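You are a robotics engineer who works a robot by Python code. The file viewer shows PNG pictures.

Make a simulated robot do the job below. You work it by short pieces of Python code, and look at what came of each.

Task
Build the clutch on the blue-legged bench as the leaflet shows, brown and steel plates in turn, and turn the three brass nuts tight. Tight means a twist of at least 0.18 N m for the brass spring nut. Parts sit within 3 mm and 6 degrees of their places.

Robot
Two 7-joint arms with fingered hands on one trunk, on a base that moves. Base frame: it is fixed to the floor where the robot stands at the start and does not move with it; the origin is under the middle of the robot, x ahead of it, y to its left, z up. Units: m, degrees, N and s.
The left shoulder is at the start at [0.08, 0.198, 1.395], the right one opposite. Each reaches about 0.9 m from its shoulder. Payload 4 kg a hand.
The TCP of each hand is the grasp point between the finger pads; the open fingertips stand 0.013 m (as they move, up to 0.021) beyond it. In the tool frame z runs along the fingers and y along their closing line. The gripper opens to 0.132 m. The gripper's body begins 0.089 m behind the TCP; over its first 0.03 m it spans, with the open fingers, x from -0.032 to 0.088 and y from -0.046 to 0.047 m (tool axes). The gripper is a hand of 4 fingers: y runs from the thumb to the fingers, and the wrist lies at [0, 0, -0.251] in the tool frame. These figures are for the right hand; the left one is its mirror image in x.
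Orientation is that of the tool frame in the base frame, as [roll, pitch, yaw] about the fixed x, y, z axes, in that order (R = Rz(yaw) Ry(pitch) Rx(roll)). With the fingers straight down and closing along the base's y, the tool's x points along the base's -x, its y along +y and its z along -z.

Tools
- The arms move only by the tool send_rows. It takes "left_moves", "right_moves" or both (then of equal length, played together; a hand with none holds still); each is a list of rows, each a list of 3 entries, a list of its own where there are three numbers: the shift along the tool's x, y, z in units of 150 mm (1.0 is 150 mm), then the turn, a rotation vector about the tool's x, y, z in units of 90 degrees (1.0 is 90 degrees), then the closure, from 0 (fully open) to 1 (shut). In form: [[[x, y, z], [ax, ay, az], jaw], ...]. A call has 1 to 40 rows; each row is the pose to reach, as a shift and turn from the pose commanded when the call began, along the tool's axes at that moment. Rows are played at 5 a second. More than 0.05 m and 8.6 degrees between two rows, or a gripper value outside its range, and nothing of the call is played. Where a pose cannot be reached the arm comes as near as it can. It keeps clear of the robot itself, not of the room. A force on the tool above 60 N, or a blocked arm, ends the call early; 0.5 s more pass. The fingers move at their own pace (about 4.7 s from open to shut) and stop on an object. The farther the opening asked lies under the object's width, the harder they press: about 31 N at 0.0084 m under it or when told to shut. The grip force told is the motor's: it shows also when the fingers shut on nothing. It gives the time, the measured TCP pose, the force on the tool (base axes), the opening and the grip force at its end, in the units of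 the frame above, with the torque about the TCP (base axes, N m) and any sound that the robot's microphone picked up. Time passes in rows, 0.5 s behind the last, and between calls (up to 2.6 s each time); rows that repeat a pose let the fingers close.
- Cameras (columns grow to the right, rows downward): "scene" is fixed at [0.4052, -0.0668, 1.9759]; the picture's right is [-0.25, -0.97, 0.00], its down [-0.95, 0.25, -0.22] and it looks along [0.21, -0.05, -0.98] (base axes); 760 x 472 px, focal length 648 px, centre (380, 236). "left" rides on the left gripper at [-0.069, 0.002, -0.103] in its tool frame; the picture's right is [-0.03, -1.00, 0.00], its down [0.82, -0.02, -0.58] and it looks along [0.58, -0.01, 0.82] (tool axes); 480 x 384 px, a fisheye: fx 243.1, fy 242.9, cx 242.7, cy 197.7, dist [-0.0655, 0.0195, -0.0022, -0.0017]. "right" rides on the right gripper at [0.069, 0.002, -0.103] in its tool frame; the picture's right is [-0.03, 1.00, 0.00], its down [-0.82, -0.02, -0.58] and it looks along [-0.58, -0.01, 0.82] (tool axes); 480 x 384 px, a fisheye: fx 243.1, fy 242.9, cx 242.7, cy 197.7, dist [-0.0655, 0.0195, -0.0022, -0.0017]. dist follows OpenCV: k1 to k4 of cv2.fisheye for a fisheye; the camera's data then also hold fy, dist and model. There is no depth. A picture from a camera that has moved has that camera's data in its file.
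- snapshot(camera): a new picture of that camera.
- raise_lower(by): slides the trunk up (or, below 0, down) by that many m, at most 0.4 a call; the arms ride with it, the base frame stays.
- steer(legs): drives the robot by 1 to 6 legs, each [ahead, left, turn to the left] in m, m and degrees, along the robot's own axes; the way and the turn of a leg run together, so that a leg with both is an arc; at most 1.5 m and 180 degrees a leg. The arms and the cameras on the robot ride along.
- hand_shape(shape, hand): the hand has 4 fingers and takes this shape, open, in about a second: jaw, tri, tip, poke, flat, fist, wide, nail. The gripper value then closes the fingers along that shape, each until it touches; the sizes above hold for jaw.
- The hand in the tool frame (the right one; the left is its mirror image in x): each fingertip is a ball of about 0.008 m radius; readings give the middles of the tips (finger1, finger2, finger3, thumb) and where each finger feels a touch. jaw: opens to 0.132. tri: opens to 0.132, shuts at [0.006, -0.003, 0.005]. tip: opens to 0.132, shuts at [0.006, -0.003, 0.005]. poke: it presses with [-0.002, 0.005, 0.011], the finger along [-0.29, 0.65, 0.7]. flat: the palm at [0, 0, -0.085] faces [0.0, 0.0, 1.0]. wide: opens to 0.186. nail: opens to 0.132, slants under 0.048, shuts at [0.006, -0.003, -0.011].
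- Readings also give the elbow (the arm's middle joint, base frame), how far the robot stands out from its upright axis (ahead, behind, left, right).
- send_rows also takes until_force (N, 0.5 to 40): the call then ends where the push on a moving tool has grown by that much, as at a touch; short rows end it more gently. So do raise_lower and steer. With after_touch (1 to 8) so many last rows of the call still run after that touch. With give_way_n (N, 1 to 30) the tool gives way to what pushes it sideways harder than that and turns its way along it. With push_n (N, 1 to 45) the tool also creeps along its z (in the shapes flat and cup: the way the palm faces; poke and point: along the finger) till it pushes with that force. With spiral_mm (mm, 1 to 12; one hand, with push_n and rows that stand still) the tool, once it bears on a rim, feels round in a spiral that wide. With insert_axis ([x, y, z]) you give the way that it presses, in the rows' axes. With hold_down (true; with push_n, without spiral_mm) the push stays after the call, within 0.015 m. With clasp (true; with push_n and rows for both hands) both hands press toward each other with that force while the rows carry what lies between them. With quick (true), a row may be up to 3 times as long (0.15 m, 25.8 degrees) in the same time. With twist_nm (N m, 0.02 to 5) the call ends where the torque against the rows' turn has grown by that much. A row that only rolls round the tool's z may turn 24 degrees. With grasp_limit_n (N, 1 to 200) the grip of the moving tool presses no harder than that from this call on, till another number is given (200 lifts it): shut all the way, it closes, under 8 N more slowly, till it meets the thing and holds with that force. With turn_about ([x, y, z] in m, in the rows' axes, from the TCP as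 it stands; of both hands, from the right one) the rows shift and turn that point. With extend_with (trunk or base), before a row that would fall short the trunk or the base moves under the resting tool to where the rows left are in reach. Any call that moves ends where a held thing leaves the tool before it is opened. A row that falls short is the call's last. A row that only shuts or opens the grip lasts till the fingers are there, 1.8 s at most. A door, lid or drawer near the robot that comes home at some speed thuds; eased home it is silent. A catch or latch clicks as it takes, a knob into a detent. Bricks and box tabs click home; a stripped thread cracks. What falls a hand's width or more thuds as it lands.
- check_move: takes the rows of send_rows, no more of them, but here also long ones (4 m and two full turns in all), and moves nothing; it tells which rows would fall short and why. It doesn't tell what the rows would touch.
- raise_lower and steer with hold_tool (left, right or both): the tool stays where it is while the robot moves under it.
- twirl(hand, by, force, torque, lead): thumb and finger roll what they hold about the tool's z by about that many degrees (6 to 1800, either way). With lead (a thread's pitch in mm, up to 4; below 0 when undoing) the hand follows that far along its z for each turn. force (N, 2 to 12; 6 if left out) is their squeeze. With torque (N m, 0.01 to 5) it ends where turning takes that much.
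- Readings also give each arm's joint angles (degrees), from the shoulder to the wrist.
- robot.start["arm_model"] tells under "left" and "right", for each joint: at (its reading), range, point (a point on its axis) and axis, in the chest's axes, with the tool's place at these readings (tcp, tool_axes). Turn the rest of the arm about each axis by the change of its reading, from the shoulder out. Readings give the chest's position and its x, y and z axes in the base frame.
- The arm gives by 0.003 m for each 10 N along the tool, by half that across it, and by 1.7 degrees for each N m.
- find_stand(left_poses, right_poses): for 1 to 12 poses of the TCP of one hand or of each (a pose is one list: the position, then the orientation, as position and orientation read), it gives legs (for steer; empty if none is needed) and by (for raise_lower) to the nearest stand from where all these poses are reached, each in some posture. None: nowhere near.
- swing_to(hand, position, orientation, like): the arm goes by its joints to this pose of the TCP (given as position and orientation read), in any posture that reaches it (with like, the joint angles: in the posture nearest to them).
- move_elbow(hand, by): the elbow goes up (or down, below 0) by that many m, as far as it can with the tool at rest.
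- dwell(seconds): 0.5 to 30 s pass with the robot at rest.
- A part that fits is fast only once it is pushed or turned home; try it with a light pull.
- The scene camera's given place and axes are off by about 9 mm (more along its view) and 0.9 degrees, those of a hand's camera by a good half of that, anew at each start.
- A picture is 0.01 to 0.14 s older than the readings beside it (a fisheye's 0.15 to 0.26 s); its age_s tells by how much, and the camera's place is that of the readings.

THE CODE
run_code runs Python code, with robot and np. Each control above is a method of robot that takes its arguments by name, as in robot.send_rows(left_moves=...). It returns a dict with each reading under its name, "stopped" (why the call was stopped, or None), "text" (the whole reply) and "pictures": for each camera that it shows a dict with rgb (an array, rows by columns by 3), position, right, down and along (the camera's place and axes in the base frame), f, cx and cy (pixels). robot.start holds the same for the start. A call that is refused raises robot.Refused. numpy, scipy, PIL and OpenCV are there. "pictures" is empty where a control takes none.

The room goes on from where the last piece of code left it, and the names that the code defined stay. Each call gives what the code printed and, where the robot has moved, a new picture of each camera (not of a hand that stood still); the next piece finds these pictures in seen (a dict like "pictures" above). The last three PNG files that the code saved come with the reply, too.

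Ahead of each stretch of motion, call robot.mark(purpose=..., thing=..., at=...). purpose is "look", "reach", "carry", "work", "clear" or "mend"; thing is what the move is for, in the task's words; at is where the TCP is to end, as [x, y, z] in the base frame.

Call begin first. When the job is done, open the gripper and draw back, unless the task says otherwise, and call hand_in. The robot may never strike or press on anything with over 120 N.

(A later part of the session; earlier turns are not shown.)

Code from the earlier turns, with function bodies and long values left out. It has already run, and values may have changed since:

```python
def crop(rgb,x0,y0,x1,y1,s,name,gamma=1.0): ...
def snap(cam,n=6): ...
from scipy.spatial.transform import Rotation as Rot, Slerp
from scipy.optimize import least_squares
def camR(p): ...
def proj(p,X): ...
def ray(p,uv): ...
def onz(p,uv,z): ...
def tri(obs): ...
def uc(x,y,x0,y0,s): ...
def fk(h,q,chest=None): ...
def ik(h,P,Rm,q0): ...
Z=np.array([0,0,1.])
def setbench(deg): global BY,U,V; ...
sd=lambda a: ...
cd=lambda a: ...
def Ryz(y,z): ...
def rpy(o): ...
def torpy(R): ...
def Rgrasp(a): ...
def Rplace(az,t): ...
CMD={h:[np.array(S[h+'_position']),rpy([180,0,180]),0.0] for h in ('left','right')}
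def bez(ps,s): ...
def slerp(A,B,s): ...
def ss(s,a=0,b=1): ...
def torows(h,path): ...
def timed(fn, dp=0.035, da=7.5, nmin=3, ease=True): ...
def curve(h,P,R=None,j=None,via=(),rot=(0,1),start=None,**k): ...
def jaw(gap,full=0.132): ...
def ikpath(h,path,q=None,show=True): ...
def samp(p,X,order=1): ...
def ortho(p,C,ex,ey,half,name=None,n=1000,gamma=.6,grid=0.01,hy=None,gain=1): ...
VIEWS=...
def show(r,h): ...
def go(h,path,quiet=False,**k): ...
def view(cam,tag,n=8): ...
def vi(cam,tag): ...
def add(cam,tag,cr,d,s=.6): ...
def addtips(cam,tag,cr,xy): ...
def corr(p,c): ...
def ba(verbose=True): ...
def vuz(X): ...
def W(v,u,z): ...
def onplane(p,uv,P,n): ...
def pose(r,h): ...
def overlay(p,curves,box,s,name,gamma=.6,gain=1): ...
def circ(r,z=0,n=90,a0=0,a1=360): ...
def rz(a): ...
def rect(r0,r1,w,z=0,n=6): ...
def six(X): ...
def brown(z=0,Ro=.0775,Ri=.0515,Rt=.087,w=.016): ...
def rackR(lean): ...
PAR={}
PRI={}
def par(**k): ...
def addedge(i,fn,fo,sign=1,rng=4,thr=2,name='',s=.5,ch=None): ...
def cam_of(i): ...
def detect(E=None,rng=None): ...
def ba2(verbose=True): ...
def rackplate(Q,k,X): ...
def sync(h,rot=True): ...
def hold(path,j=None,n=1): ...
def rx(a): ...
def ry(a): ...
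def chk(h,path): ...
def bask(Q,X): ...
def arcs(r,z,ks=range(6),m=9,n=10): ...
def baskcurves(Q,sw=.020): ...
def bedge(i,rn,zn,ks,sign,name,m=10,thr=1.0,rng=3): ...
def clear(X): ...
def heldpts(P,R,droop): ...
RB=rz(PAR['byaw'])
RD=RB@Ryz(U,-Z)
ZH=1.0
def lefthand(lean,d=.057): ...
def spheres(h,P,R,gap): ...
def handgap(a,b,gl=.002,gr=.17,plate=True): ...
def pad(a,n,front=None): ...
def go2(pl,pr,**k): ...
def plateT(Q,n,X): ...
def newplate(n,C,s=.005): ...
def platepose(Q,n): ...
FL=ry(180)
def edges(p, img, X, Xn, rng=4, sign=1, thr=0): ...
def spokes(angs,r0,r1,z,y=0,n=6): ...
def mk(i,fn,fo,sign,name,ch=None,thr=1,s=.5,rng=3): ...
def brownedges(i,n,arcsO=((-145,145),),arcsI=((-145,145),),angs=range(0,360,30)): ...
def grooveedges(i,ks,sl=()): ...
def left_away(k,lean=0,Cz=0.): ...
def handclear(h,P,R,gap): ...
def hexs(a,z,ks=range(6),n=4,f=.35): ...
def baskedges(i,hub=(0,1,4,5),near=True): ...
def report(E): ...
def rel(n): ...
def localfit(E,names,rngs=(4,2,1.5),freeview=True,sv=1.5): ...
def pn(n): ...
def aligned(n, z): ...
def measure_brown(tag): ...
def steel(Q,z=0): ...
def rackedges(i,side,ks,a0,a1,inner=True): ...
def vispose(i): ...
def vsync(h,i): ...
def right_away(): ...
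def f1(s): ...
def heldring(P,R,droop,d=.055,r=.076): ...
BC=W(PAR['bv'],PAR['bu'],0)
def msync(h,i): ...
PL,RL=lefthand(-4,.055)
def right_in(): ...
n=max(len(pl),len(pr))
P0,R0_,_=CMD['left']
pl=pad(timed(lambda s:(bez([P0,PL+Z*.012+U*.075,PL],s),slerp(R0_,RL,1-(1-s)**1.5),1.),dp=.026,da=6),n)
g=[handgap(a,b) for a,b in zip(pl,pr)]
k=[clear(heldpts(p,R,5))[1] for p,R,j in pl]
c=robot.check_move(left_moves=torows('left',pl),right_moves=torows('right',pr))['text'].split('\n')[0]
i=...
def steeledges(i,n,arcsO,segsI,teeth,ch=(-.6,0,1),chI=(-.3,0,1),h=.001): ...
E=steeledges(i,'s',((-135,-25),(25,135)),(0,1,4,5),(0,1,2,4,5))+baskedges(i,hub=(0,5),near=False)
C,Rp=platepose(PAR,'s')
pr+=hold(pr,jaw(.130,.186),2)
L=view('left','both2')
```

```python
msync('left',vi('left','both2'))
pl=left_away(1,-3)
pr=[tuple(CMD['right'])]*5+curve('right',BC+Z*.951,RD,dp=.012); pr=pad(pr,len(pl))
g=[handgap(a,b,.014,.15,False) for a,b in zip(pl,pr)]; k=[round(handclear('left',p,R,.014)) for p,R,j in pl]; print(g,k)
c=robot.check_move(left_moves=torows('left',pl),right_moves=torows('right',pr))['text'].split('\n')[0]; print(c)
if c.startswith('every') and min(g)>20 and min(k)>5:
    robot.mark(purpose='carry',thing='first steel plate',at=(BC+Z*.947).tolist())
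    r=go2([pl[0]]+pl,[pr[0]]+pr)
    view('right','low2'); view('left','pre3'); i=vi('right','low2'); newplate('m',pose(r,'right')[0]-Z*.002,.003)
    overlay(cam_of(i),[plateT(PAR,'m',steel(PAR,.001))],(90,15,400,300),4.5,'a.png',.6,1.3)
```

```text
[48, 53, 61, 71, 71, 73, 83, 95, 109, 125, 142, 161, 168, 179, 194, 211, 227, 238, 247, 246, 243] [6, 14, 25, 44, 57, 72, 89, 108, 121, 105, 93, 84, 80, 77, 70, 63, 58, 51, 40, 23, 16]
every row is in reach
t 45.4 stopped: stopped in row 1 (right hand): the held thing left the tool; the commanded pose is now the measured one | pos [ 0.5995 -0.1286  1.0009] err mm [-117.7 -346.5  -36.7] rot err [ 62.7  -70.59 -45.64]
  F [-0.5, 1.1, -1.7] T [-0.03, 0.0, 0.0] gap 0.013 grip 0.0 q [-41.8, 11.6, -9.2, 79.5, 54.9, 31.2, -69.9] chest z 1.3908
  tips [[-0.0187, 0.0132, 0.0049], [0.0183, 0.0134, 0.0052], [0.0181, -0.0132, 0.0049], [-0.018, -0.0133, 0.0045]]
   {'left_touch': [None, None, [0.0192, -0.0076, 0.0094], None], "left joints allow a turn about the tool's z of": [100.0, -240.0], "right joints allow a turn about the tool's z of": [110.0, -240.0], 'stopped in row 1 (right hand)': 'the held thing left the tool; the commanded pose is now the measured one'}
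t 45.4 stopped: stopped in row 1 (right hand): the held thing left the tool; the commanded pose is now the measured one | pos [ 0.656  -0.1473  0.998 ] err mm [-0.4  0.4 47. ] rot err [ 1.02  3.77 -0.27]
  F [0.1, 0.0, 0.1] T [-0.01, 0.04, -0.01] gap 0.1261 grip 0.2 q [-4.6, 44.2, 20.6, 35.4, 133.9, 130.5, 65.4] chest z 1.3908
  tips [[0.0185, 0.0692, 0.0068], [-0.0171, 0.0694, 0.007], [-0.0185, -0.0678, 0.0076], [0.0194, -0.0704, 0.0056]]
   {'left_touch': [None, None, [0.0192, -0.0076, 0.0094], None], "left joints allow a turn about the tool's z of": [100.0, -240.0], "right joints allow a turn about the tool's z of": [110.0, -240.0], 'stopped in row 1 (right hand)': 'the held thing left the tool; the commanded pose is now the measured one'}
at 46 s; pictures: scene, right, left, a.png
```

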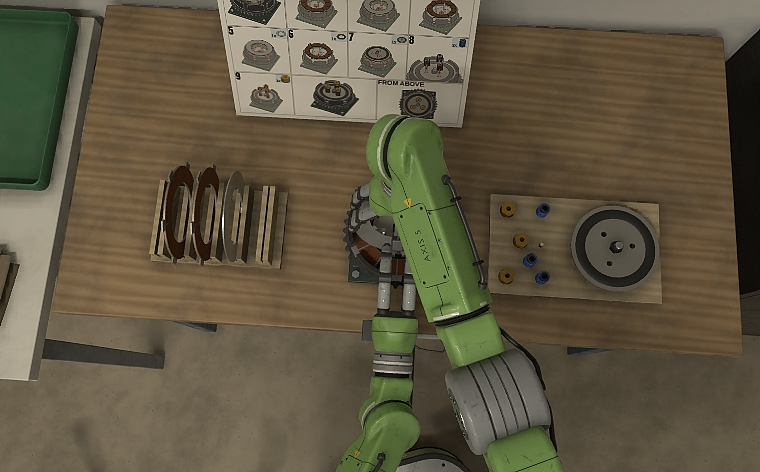

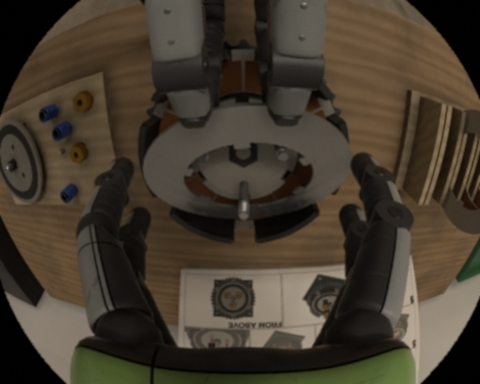

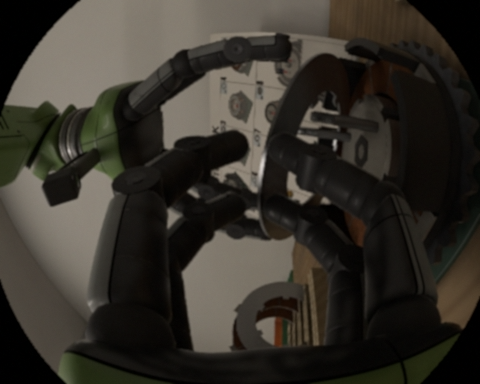

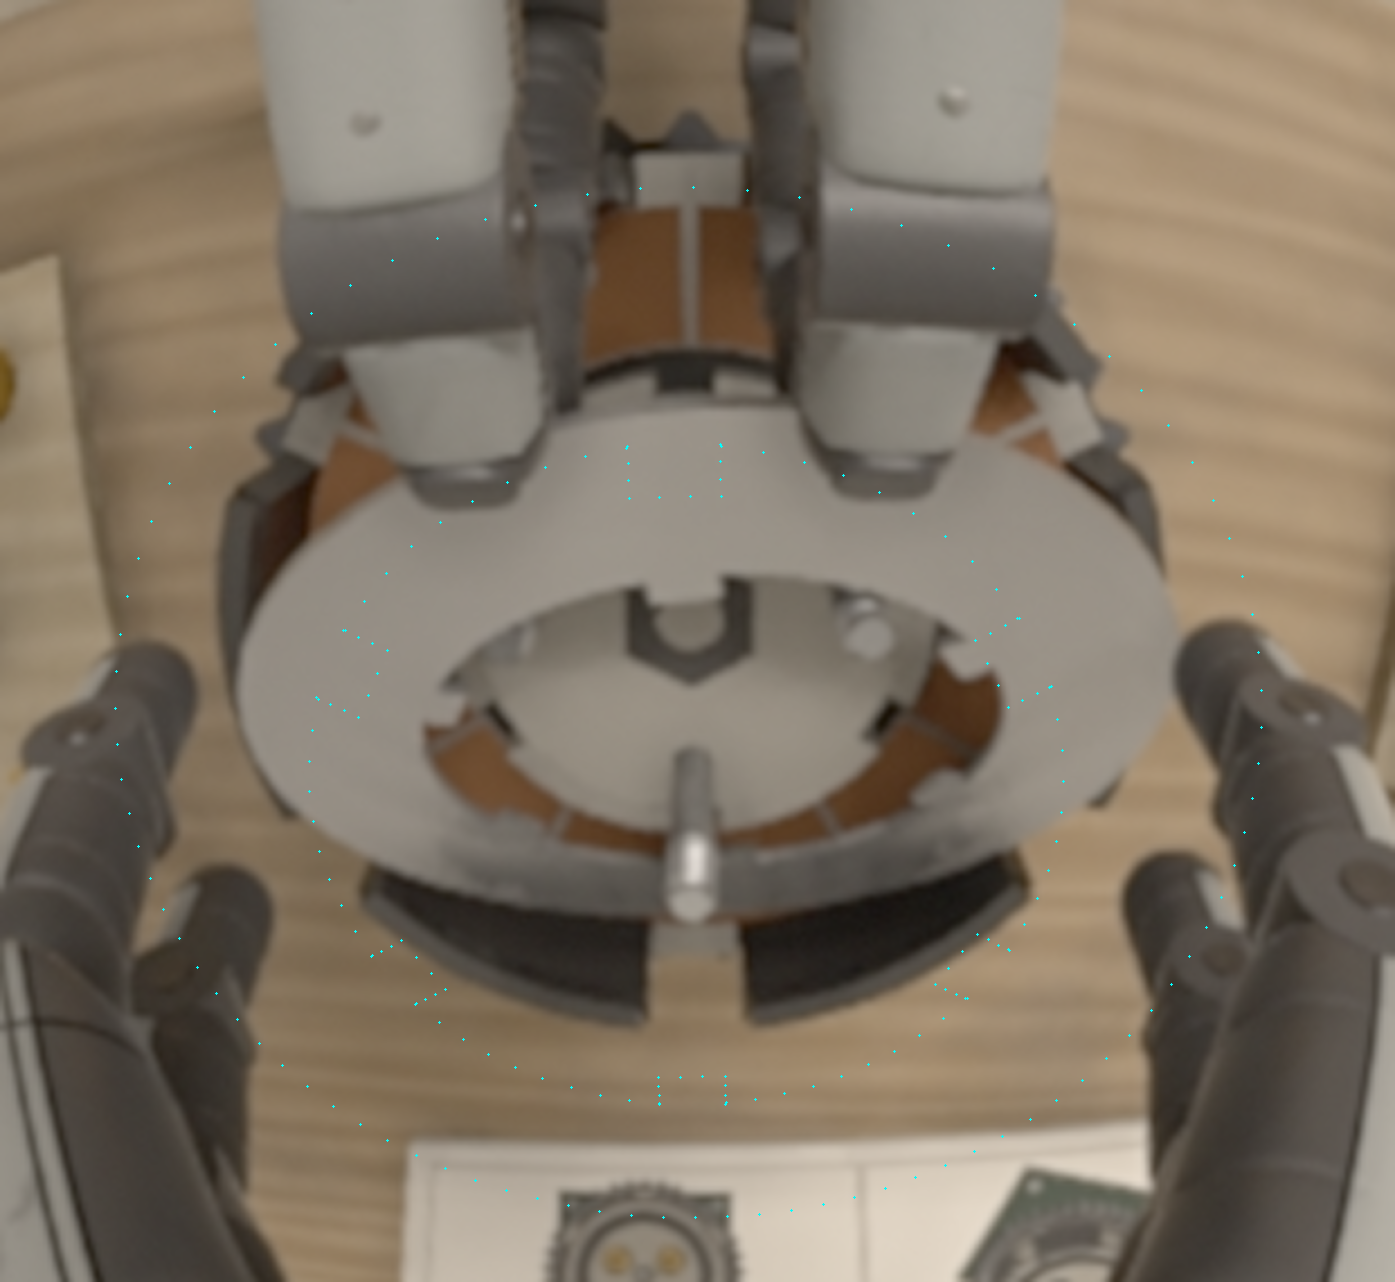

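```python
print(r['text'])
il=vi('left','pre3'); msync('left',il); msync('right',i); CMD['left'][2]=jaw(.014); CMD['right'][2]=jaw(.130,.186)
localfit(baskedges(i,hub=(0,5),near=False)[:1],[])
# first guess from teeth
pts={3:(684,600),2:(945,662),1:(930,783),4:(462,705),5:(525,815)}
par(So=(.0761,.0003),Si=(.0476,.0003))
def f(x):
    Q=dict(PAR); Q.update(zip(pn('m'),x)); return np.concatenate([proj(cam_of(i),plateT(Q,'m',rz(60*k)@[.042,0,0]))[0]-uc(*q,90,15,4.5) for k,q in pts.items()])
x=least_squares(f,[.68,.064,.96,0,25,0],x_scale=[.001]*3+[1]*3).x; print(x)
for k,v_,s_ in zip(pn('m'),x,[.005]*3+[5]*3): par(**{k:(v_,s_)})
E=steeledges(i,'m',((-130,-10),(10,130),(172,188)),(0,1,4,5),(1,2,4,5))
localfit(E,pn('m'),freeview=False); rel('m')
cs=[plateT(PAR,'m',steel(PAR,.001))]+baskcurves(PAR)[3:]
overlay(cam_of(i),cs,(130,90,365,250),6,'a.png',.6,1.3); overlay(cam_of(il),cs,(220,20,440,260),5,'b.png',.6,1.6); view('scene','slip'); overlay(cam_of(vi('scene','slip')),cs[:1],(330,155,470,295),7,'c.png')
X=vuz(plateT(PAR,'m',circ(PAR['So'],0,37))); print(np.c_[np.arange(0,361,10),np.hypot(X[:,0]-PAR['bv'],X[:,1]-PAR['bu']),X[:,2]][::2])
```

```text
time_s: 45.4
left_position: [0.5995, -0.1286, 1.0009]
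left_orientation: [85.6, 0.3, 72.1]
left_ft_force: [-0.5, 1.1, -1.7]
left_ft_torque: [-0.03, 0.0, 0.0]
left_finger_gap: 0.013
left_gripper_force: 0.0
left_shape: jaw
left_fingertips: [[-0.0187, 0.0132, 0.0049], [0.0183, 0.0134, 0.0052], [0.0181, -0.0132, 0.0049], [-0.018, -0.0133, 0.0045]]
left_touch: [-, -, [0.0192, -0.0076, 0.0094], -]
left_joint angles: [-41.8, 11.6, -9.2, 79.5, 54.9, 31.2, -69.9]
left_elbow: [0.1352, 0.1477, 1.0623]
right_position: [0.656, -0.1473, 0.998]
right_orientation: [-179.8, -3.9, 161.8]
right_ft_force: [0.1, 0.0, 0.1]
right_ft_torque: [-0.01, 0.04, -0.01]
right_finger_gap: 0.1261
right_gripper_force: 0.2
right_shape: wide
right_fingertips: [[0.0185, 0.0692, 0.0068], [-0.0171, 0.0694, 0.007], [-0.0185, -0.0678, 0.0076], [0.0194, -0.0704, 0.0056]]
right_joint angles: [-4.6, 44.2, 20.6, 35.4, 133.9, 130.5, 65.4]
right_elbow: [0.3637, -0.1752, 1.2314]
left joints allow a turn about the tool's z of: [100.0, -240.0]
right joints allow a turn about the tool's z of: [110.0, -240.0]
trunk travel left (down, up): [-0.801, 0.039]
robot x, y, heading: [0.0002, 0.0029, -0.1]
stands out: [0.735, 0.275, 0.293, 0.275]
chest position: [0.0036, -0.0012, 1.3908]
chest axes: [[1.0, 0.0, -0.0029], [0.0, 1.0, 0.0005], [0.0029, -0.0005, 1.0]]
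stopped in row 1 (right hand): the held thing left the tool; the commanded pose is now the measured one
  hub 20 / 20 med 0.01 mad 0.09;
  view d [array([ 0.,  0., -0., -0.,  0.,  0.])]
[ 0.6801  0.0678  0.9533  6.6086 35.4617  1.8698]
  So 22 / 22 med -0.21 mad 0.29;  So 22 / 22 med -0.09 mad 0.23;  So 3 / 4 med -0.0 mad 0.01;  Si0 10 / 10 med 0.52 mad 0.52;  Si1 9 / 10 med 0.0 mad 0.61;  Si4 10 / 10 med 0.1 mad 0.1;  Si5 8 / 10 med 0.49 mad 0.49;  tooth 3 / 12 med -0.04 mad 0.44;  tooth 9 / 12 med -0.02 mad 0.18;
  view d []
plate-basket mm 9.99 4.37 z 0.9544 yaw 3.11 pitch 34.18 roll -0.67
[[  0.       0.0733   0.9116]
 [ 20.       0.0754   0.9139]
 [ 40.       0.0785   0.9211]
 [ 60.       0.081    0.9324]
 [ 80.       0.0814   0.9462]
 [100.       0.0787   0.9611]
 [120.       0.073    0.9751]
 [140.       0.0652   0.9866]
 [160.       0.0574   0.9943]
 [180.       0.0529   0.9971]
 [200.       0.0536   0.9948]
 [220.       0.0588   0.9876]
 [240.       0.0655   0.9764]
 [260.       0.0711   0.9625]
 [280.       0.0744   0.9477]
 [300.       0.0751   0.9336]
 [320.       0.0741   0.9221]
 [340.       0.073    0.9144]
 [360.       0.0733   0.9116]]
at 46 s; pictures: a.png, b.png, c.png
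```

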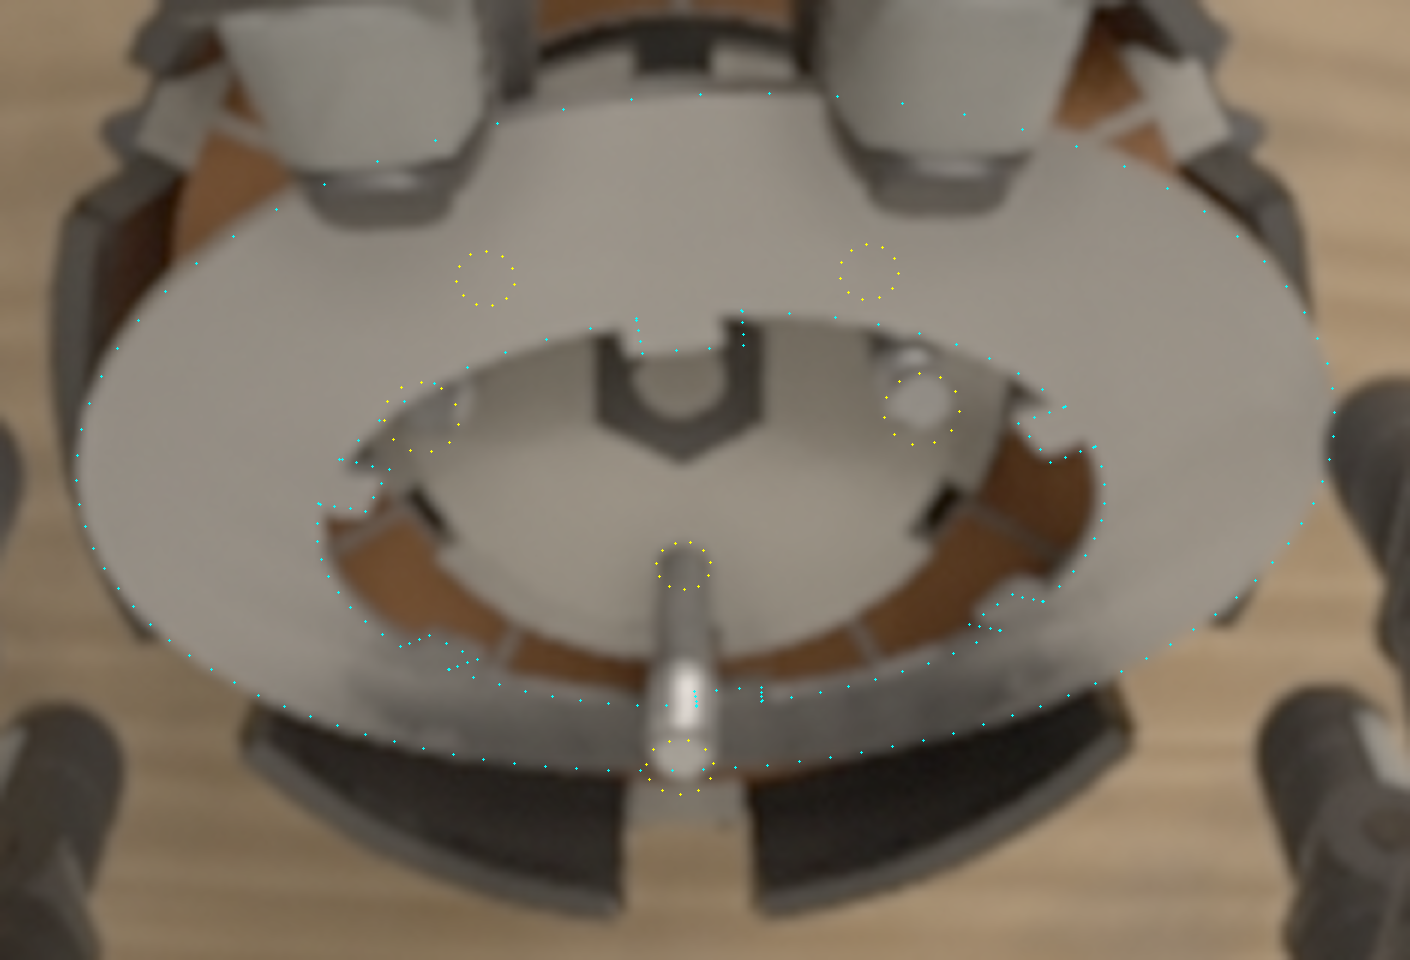

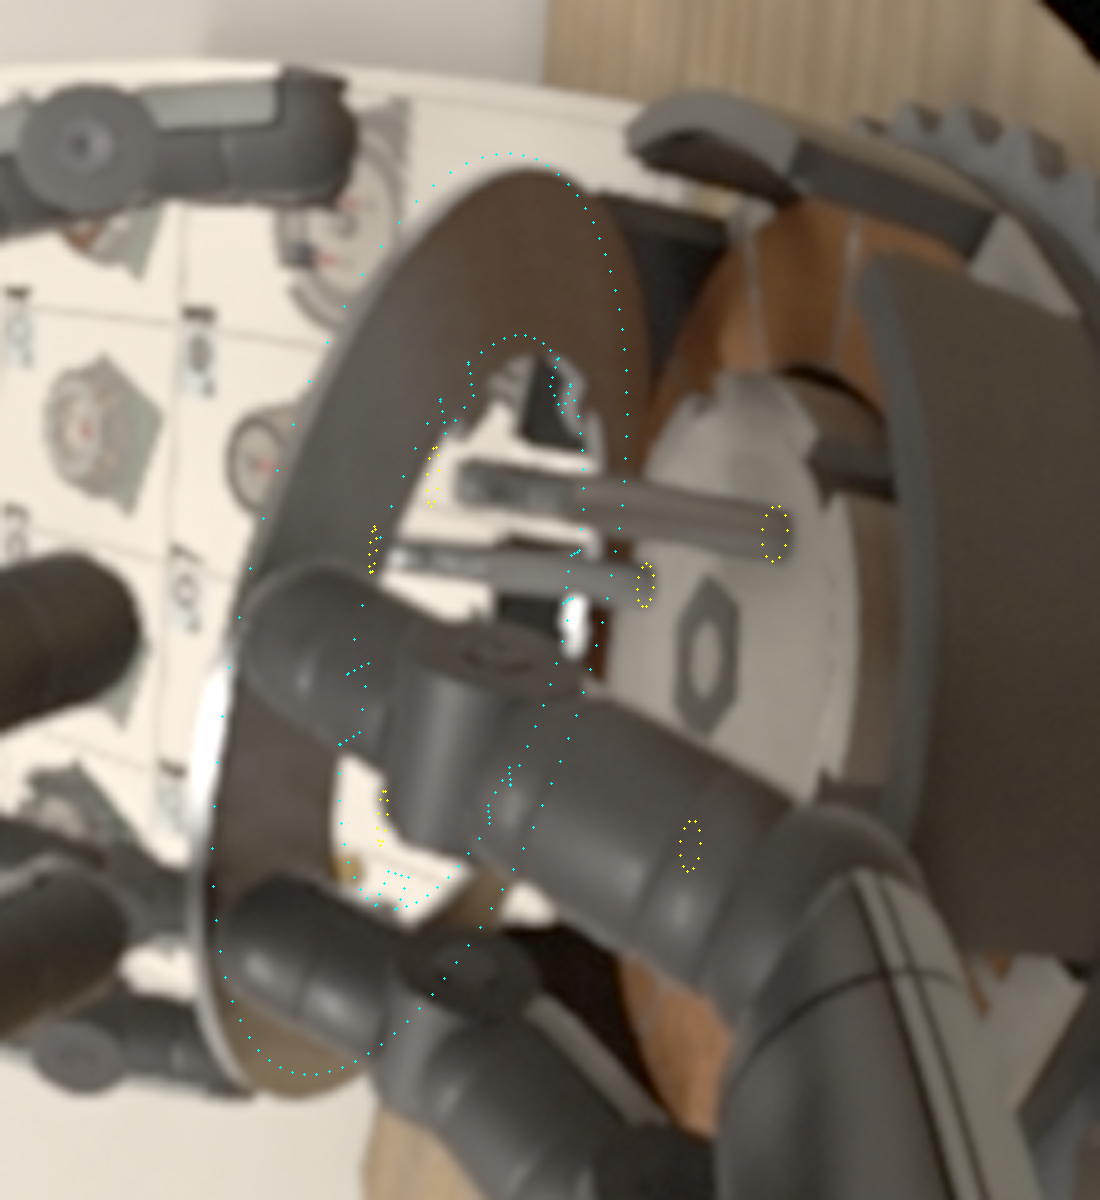

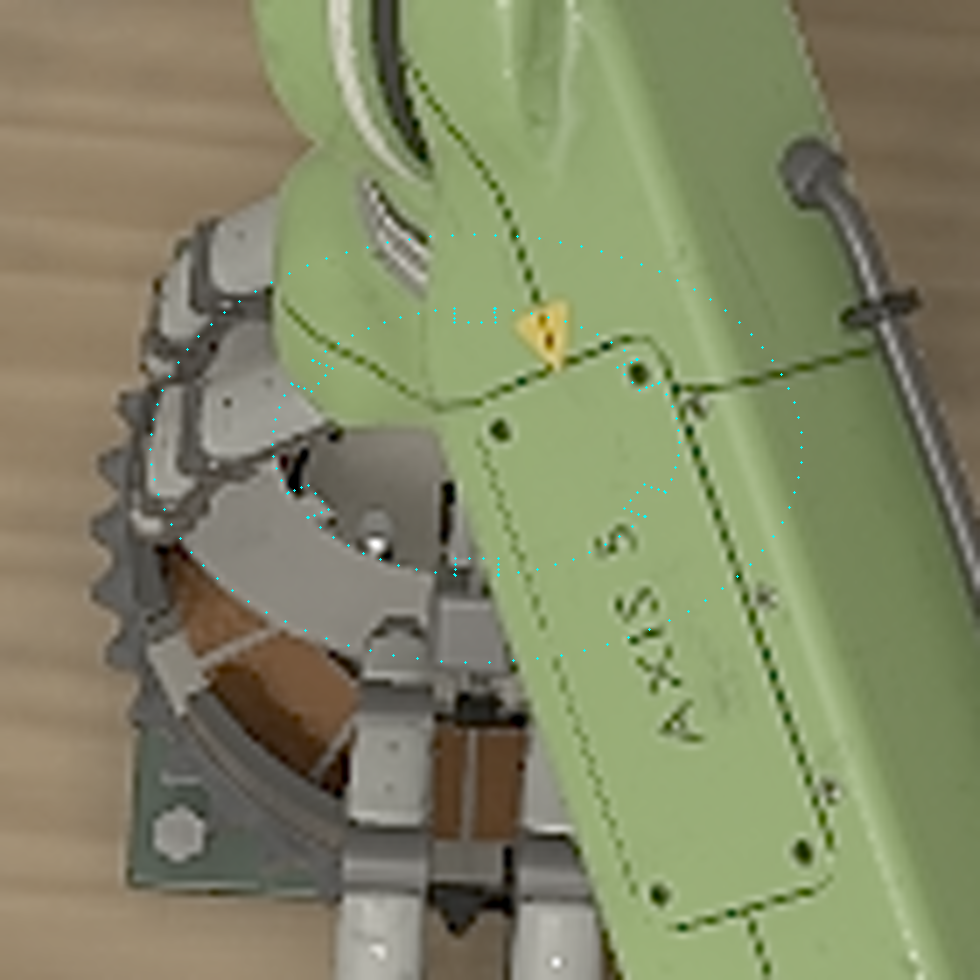

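```python
keep={k:PAR[k] for k in pn('m')}
for tag,kind in (('grip1','b'),('low1','b'),('low1b','b'),('grip2','s')):
    j=vi('right',tag); VIEWS[j].setdefault('d',np.zeros(6)); P,R=pose(VIEWS[j]['r'],'right'); newplate('t',P-Z*.002,.003); PAR['tp']=np.degrees(np.arcsin(R[2,0])); PRI['tp']=(PAR['tp'],2)
    E=(brownedges(j,'t') if kind=='b' else steeledges(j,'t',((-135,-112),(-65,65),(112,135),(174,186)),(0,1,4,5),(0,1,2,4,5)))+baskedges(j,hub=(0,5),near=False)
    localfit(E,pn('t')); rel('t'); C,Rp=platepose(PAR,'t'); P,R=vispose(j); print(tag,'plate in tool',(R.T@(C-P))*1000,np.degrees(Rot.from_matrix(R.T@Rp@FL).as_rotvec()))
a=VIEWS[vi('left','both1')]['p']['rgb'];b=VIEWS[vi('left','both2')]['p']['rgb']
crop(np.hstack([a[5:65,225:295],b[5:65,225:295]])*1.3,0,0,140,60,10,'a.png',.6); crop(np.hstack([a[215:275,210:280],b[215:275,210:280]])*1.3,0,0,140,60,10,'b.png',.6)
crop(VIEWS[vi('right','grip2')]['p']['rgb']*1.3,60,30,430,290,4,'c.png',.6)
```

```text
tRo 40 / 50 med 0.18 mad 0.32;  tRi 50 / 50 med -0.18 mad 0.19;  tspokes 72 / 72 med 0.01 mad 0.11;  hub 20 / 20 med 0.0 mad 0.09;  hex 24 / 24 med 0.1 mad 0.1;  hc 16 / 16 med -0.1 mad 0.1;
  view d [array([-0.3, -0.6, -0.3,  0.5, -0.4,  0.3])]
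plate-basket mm -2.07 4.15 z 0.9975 yaw 0.98 pitch 3.4 roll -0.05
grip1 plate in tool [-1.0784 -0.0947  2.217 ] [ 0.1594  1.1567 -0.2396]
  tRo 35 / 50 med -0.0 mad 0.25;  tRi 48 / 50 med 0.01 mad 0.11;  tspokes 72 / 72 med 0.0 mad 0.11;  hub 20 / 20 med 0.0 mad 0.11;  hex 24 / 24 med 0.0 mad 0.1;  hc 16 / 16 med 0.0 mad 0.1;
  view d [array([ 0.6, -0.4,  0.4,  0.7,  0.5,  0.2])]
plate-basket mm 2.16 -0.04 z 0.95 yaw 0.13 pitch 1.18 roll 0.05
low1 plate in tool [-1.0211  0.3538  2.5094] [-0.0382  1.1273 -0.2087]
  tRo 38 / 50 med 0.03 mad 0.3;  tRi 48 / 50 med 0.09 mad 0.11;  tspokes 70 / 72 med -0.01 mad 0.1;  hub 20 / 20 med 0.01 mad 0.1;  hex 24 / 24 med -0.04 mad 0.1;  hc 16 / 16 med 0.01 mad 0.1;
  view d [array([-1. ,  0.3, -0.9, -0.3, -0.4,  0.1])]
plate-basket mm 0.24 -0.24 z 0.9436 yaw 0.08 pitch 0.1 roll -0.04
low1b plate in tool [-1.013   0.351   2.4994] [ 0.0628  1.1046 -0.1841]
  So 5 / 5 med -0.28 mad 0.28;  So 13 / 23 med 0.72 mad 0.72;  So 5 / 5 med 0.01 mad 0.13;  So 4 / 4 med 0.0 mad 0.35;  Si0 10 / 10 med -0.41 mad 0.41;  Si1 10 / 10 med -0.07 mad 0.37;  Si4 10 / 10 med 0.05 mad 0.16;  Si5 10 / 10 med -0.15 mad 0.16;  tooth 15 / 15 med 0.33 mad 0.38;  tooth 15 / 15 med 0.28 mad 0.3;  hub 20 / 20 med -0.0 mad 0.1;  hex 24 / 24 med 0.1 mad 0.1;  hc 16 / 16 med -0.1 mad 0.1;
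  view d [array([-0. , -0.1, -0.5,  0. ,  0.2, -0. ])]
plate-basket mm -1.01 1.39 z 0.997 yaw -0.23 pitch 4.22 roll -1.14
grip2 plate in tool [0.121  0.3947 1.1542] [0.87   0.4958 0.0955]
at 46 s; pictures: a.png, b.png, c.png
```

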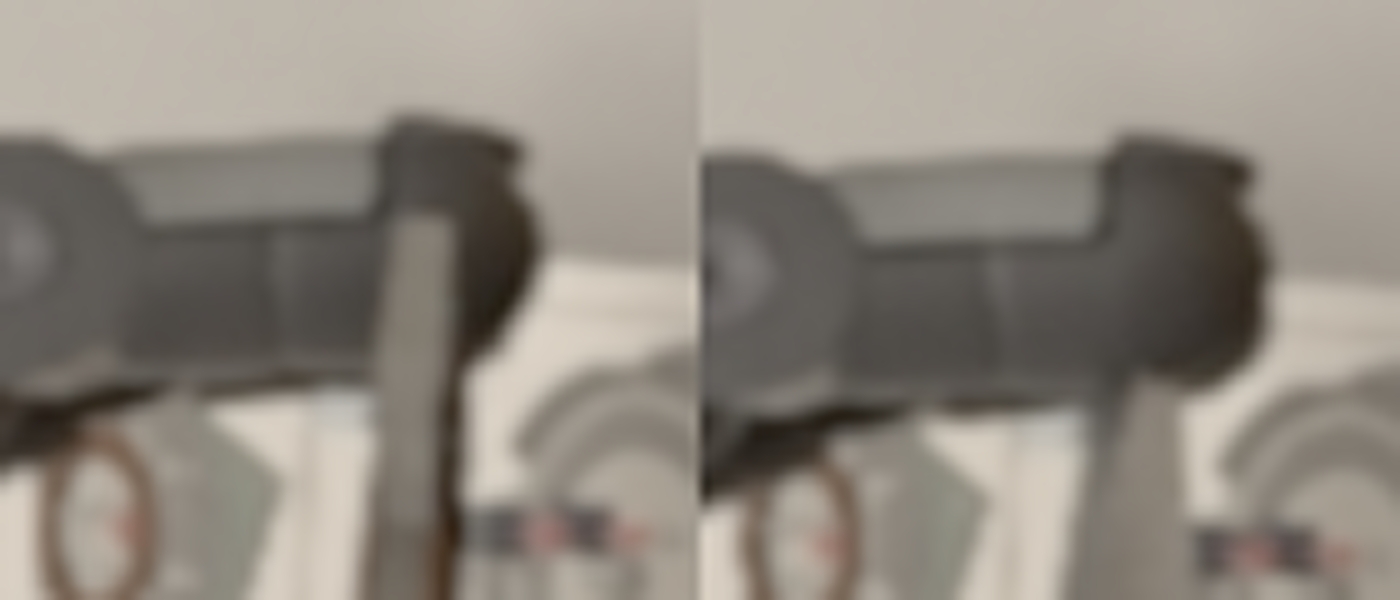

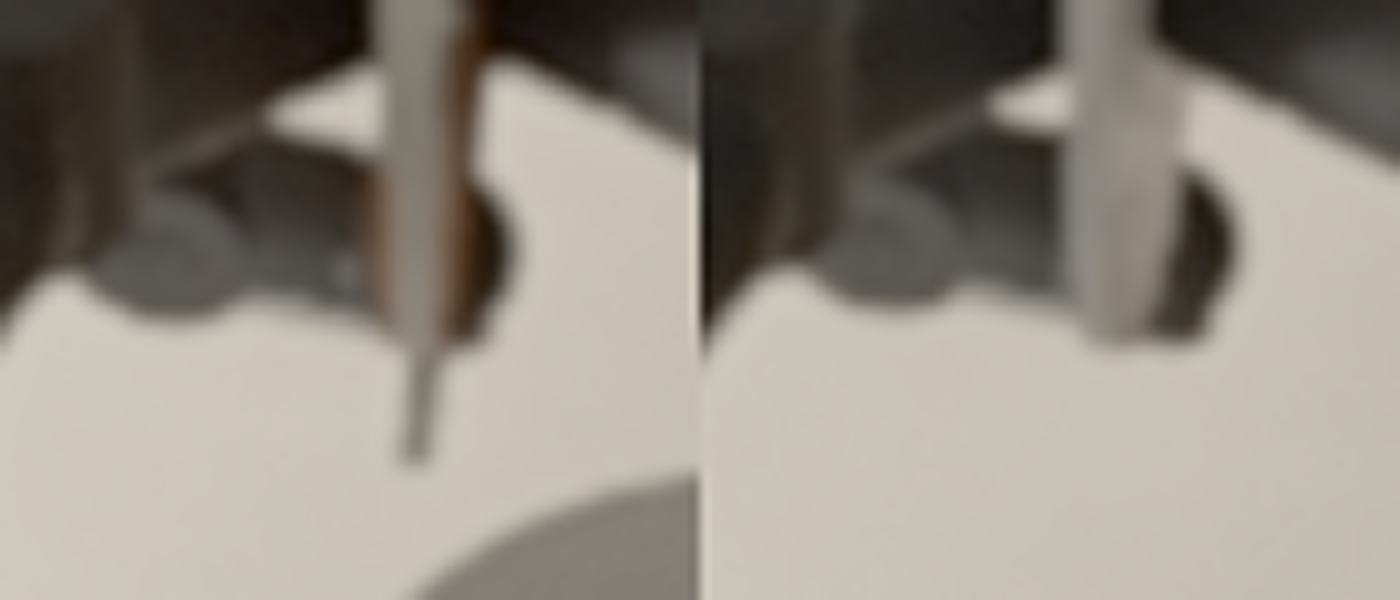

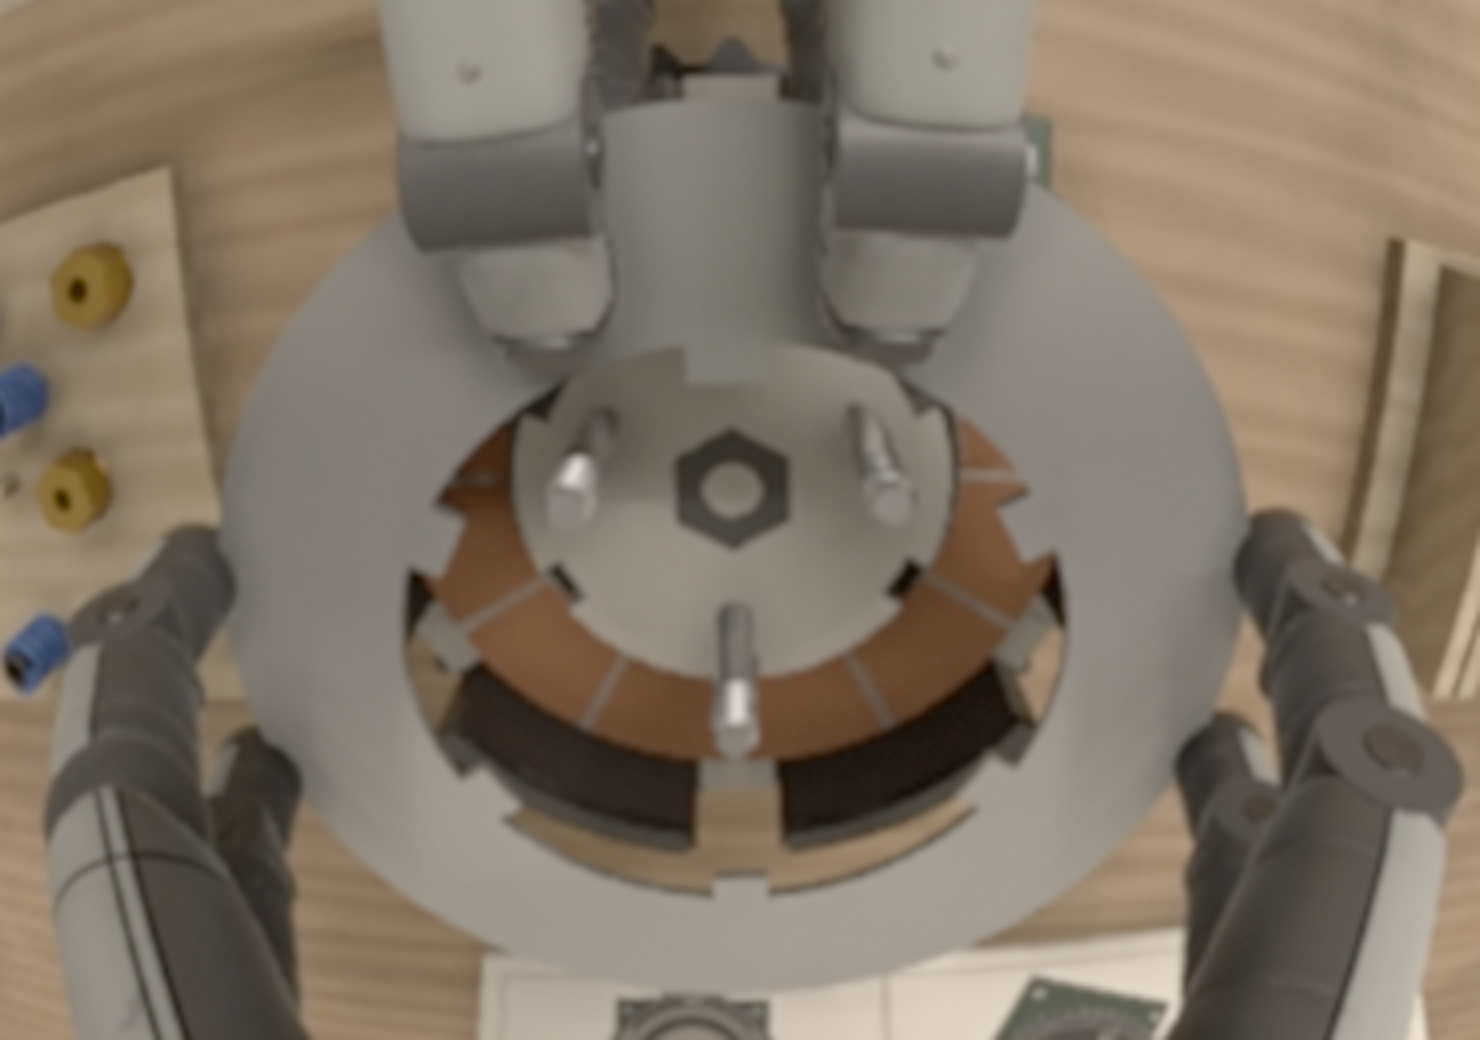

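```python
PAR.update(keep)
def lowball(B,pitch,gap=.014):
    R=RB@Rplace(0,pitch); return B-R@np.array([0,-.0133,.0047]),R,jaw(gap)
P0,R0_,_=CMD['left']; B0=P0+R0_@np.array([0,-.0133,.0047]); print(vuz(B0)-vuz(BC))
B1=BC+W(-.060,-.002,.957)
pl=timed(lambda s:lowball(B0+(B1-B0)*s,-4.4+32.4*s),dp=.006,da=4.5)
pr=pad(curve('right',BC+Z*1.03,RD,jaw(.103,.186),dp=.015),len(pl))
g=[handgap(a,b,.014,.12,False) for a,b in zip(pl,pr)]; k=[round(handclear('left',p,R,.014)) for p,R,j in pl]; print(g,k)
c=robot.check_move(left_moves=torows('left',pl),right_moves=torows('right',pr))['text'].split('\n')[0]; print(c)
if c.startswith('every') and min(g)>15 and min(k)>-1:
    robot.mark(purpose='mend',thing='first steel plate',at=pl[-1][0].tolist())
    r=go2(pl,pr)
    view('right','lower2'); L=view('left','lower2'); i=vi('right','lower2'); crop(L['rgb']*1.4,150,0,450,300,4,'b.png',.6); crop(VIEWS[i]['p']['rgb']*1.3,120,20,370,260,5,'a.png',.6)
```

```text
[-0.0547  0.0001  0.9879]
[46, 45, 46, 48, 48, 49, 48, 47, 47, 47] [8, 9, 11, 13, 10, 8, 6, 4, 2, 2]
every row is in reach
t 48.0 stopped: None | pos [ 0.6023 -0.1321  0.9693] err mm [ 1.6 -0.5 -1.6] rot err [0.   0.   0.02]
  F [-0.6, 0.1, -1.7] T [-0.04, -0.01, -0.02] gap 0.0136 grip 0.0 q [-40.2, 6.1, 9.0, 85.0, 137.6, 50.8, -160.6] chest z 1.3908
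  tips [[-0.0174, 0.0158, 0.0052], [0.0175, 0.0148, 0.0057], [0.0186, -0.0153, 0.0051], [-0.0182, -0.0153, 0.0054]]
   {'left_touch': [None, None, [0.0186, -0.0081, 0.0034], None], "left joints allow a turn about the tool's z of": [10.0, -330.0], "right joints allow a turn about the tool's z of": [110.0, -240.0]}
t 48.0 stopped: None | pos [ 0.6573 -0.1478  1.0301] err mm [ 0.9 -0.1  0.1] rot err [ 0.22  0.03 -0.08]
  F [0.2, -0.6, 0.2] T [0.02, 0.01, -0.03] gap 0.1009 grip 0.0 q [-5.0, 38.4, 28.9, 39.8, 128.9, 136.2, 61.8] chest z 1.3908
  tips [[0.0181, 0.0586, 0.0051], [-0.0183, 0.059, 0.0044], [-0.0177, -0.0596, 0.0054], [0.0184, -0.0589, 0.0052]]
   {'left_touch': [None, None, [0.0186, -0.0081, 0.0034], None], "left joints allow a turn about the tool's z of": [10.0, -330.0], "right joints allow a turn about the tool's z of": [110.0, -240.0]}
at 48 s; pictures: scene, right, left, b.png, a.png
```

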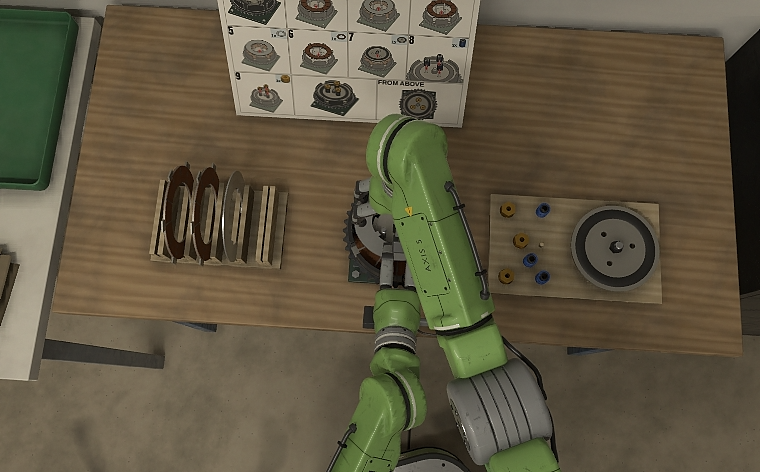

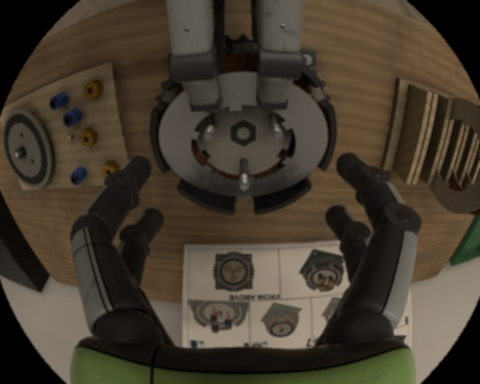

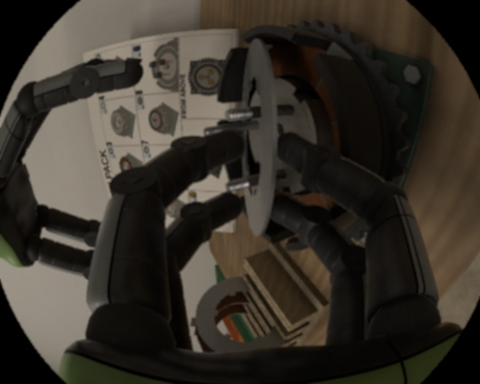

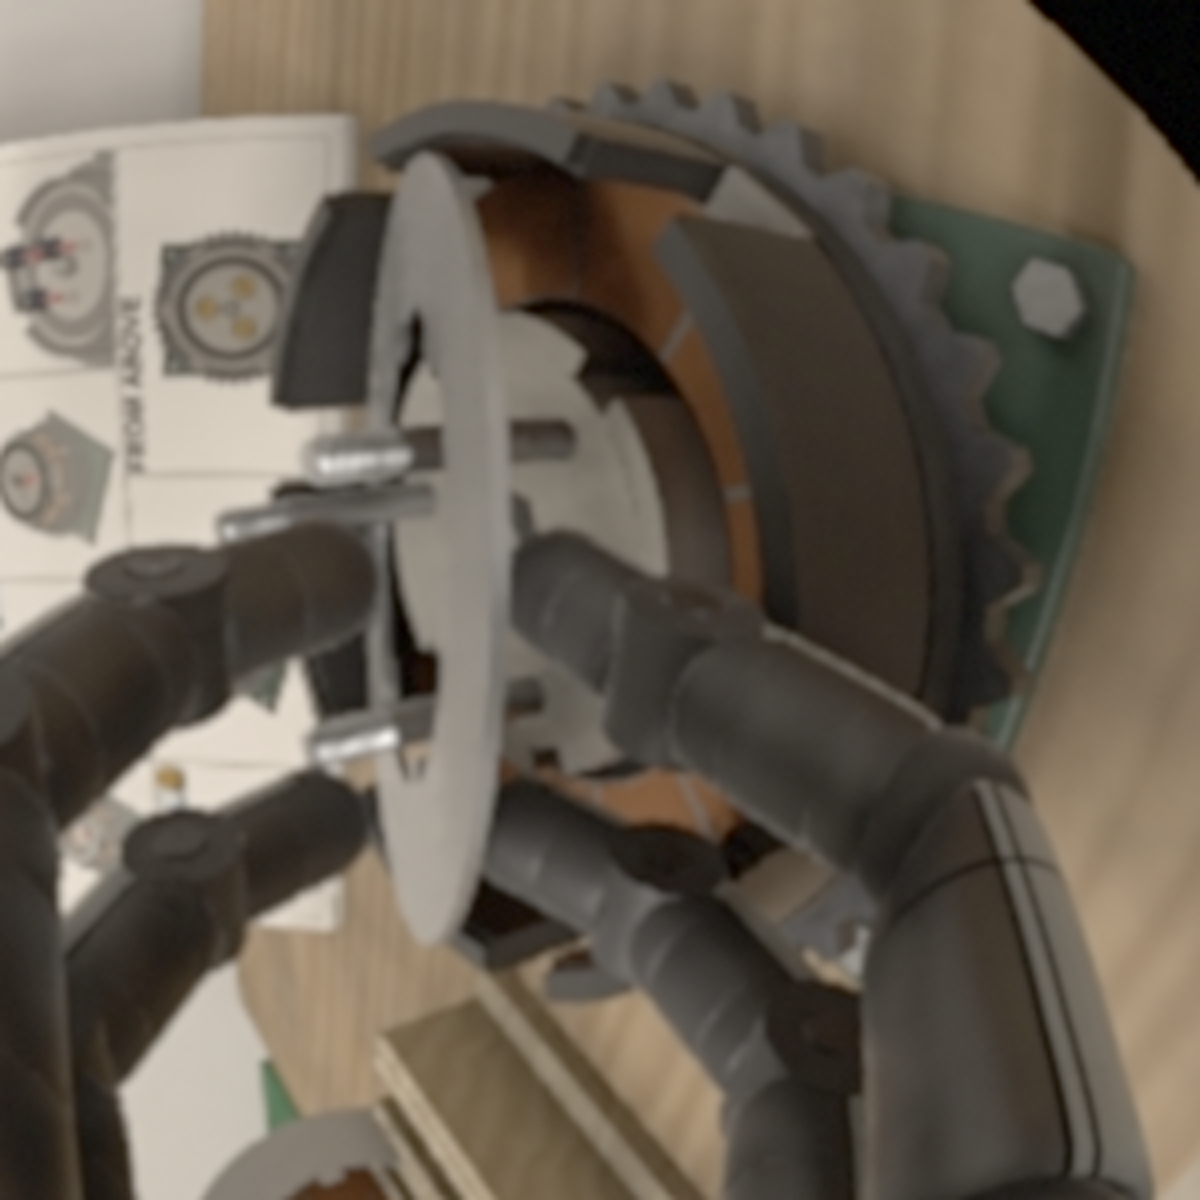

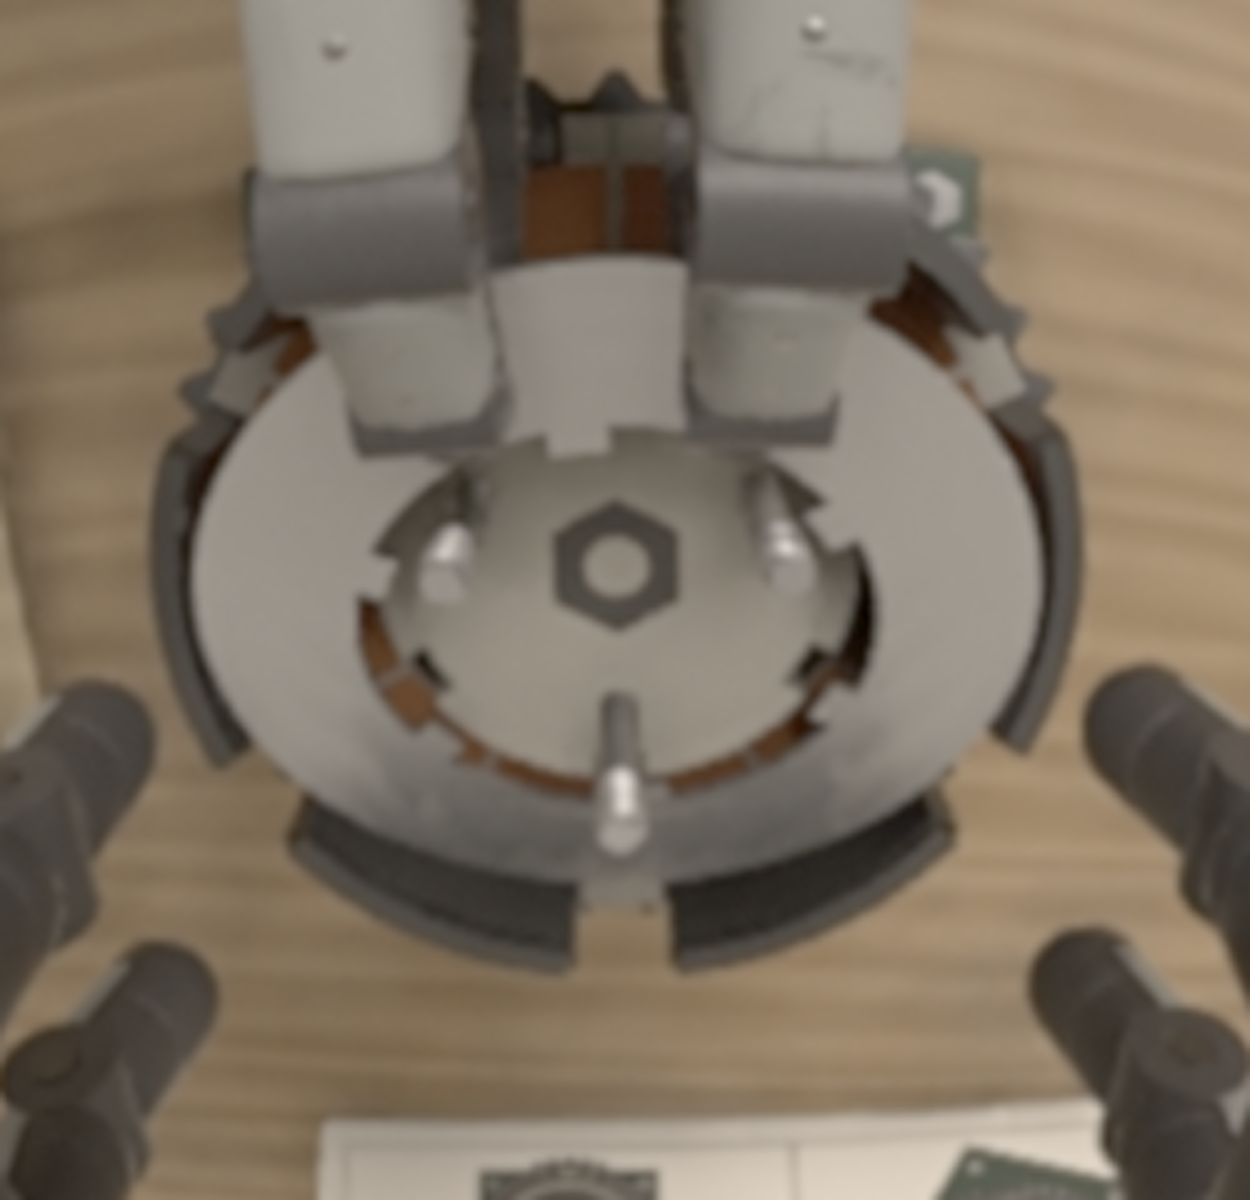

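```python
P0,R0_,j=CMD['left']
robot.mark(purpose='mend',thing='first steel plate',at=(P0-V*.045).tolist())
r=go('left',curve('left',P0-V*.045,dp=.008))
view('right','lay2'); L=view('left','lay2'); i=vi('right','lay2'); crop(L['rgb']*1.4,150,0,450,300,4,'b.png',.6); crop(VIEWS[i]['p']['rgb']*1.3,120,20,370,260,5,'a.png',.6)
```

```text
t 50.0 stopped: None | pos [ 0.5593 -0.1179  0.9705] err mm [ 1.4 -0.3 -0.4] rot err [-0.1   0.03  0.02]
  F [0.0, -0.6, 0.7] T [-0.03, 0.0, 0.01] gap 0.0135 grip 0.0 q [-42.9, -1.8, 10.7, 92.8, 134.6, 54.0, -159.3] chest z 1.3908
  tips [[-0.0174, 0.0158, 0.0052], [0.0175, 0.0148, 0.0057], [0.0186, -0.0153, 0.0051], [-0.0182, -0.0153, 0.0054]]
   {"left joints allow a turn about the tool's z of": [10.0, -330.0]}
at 50 s; pictures: scene, left, b.png, a.png
```

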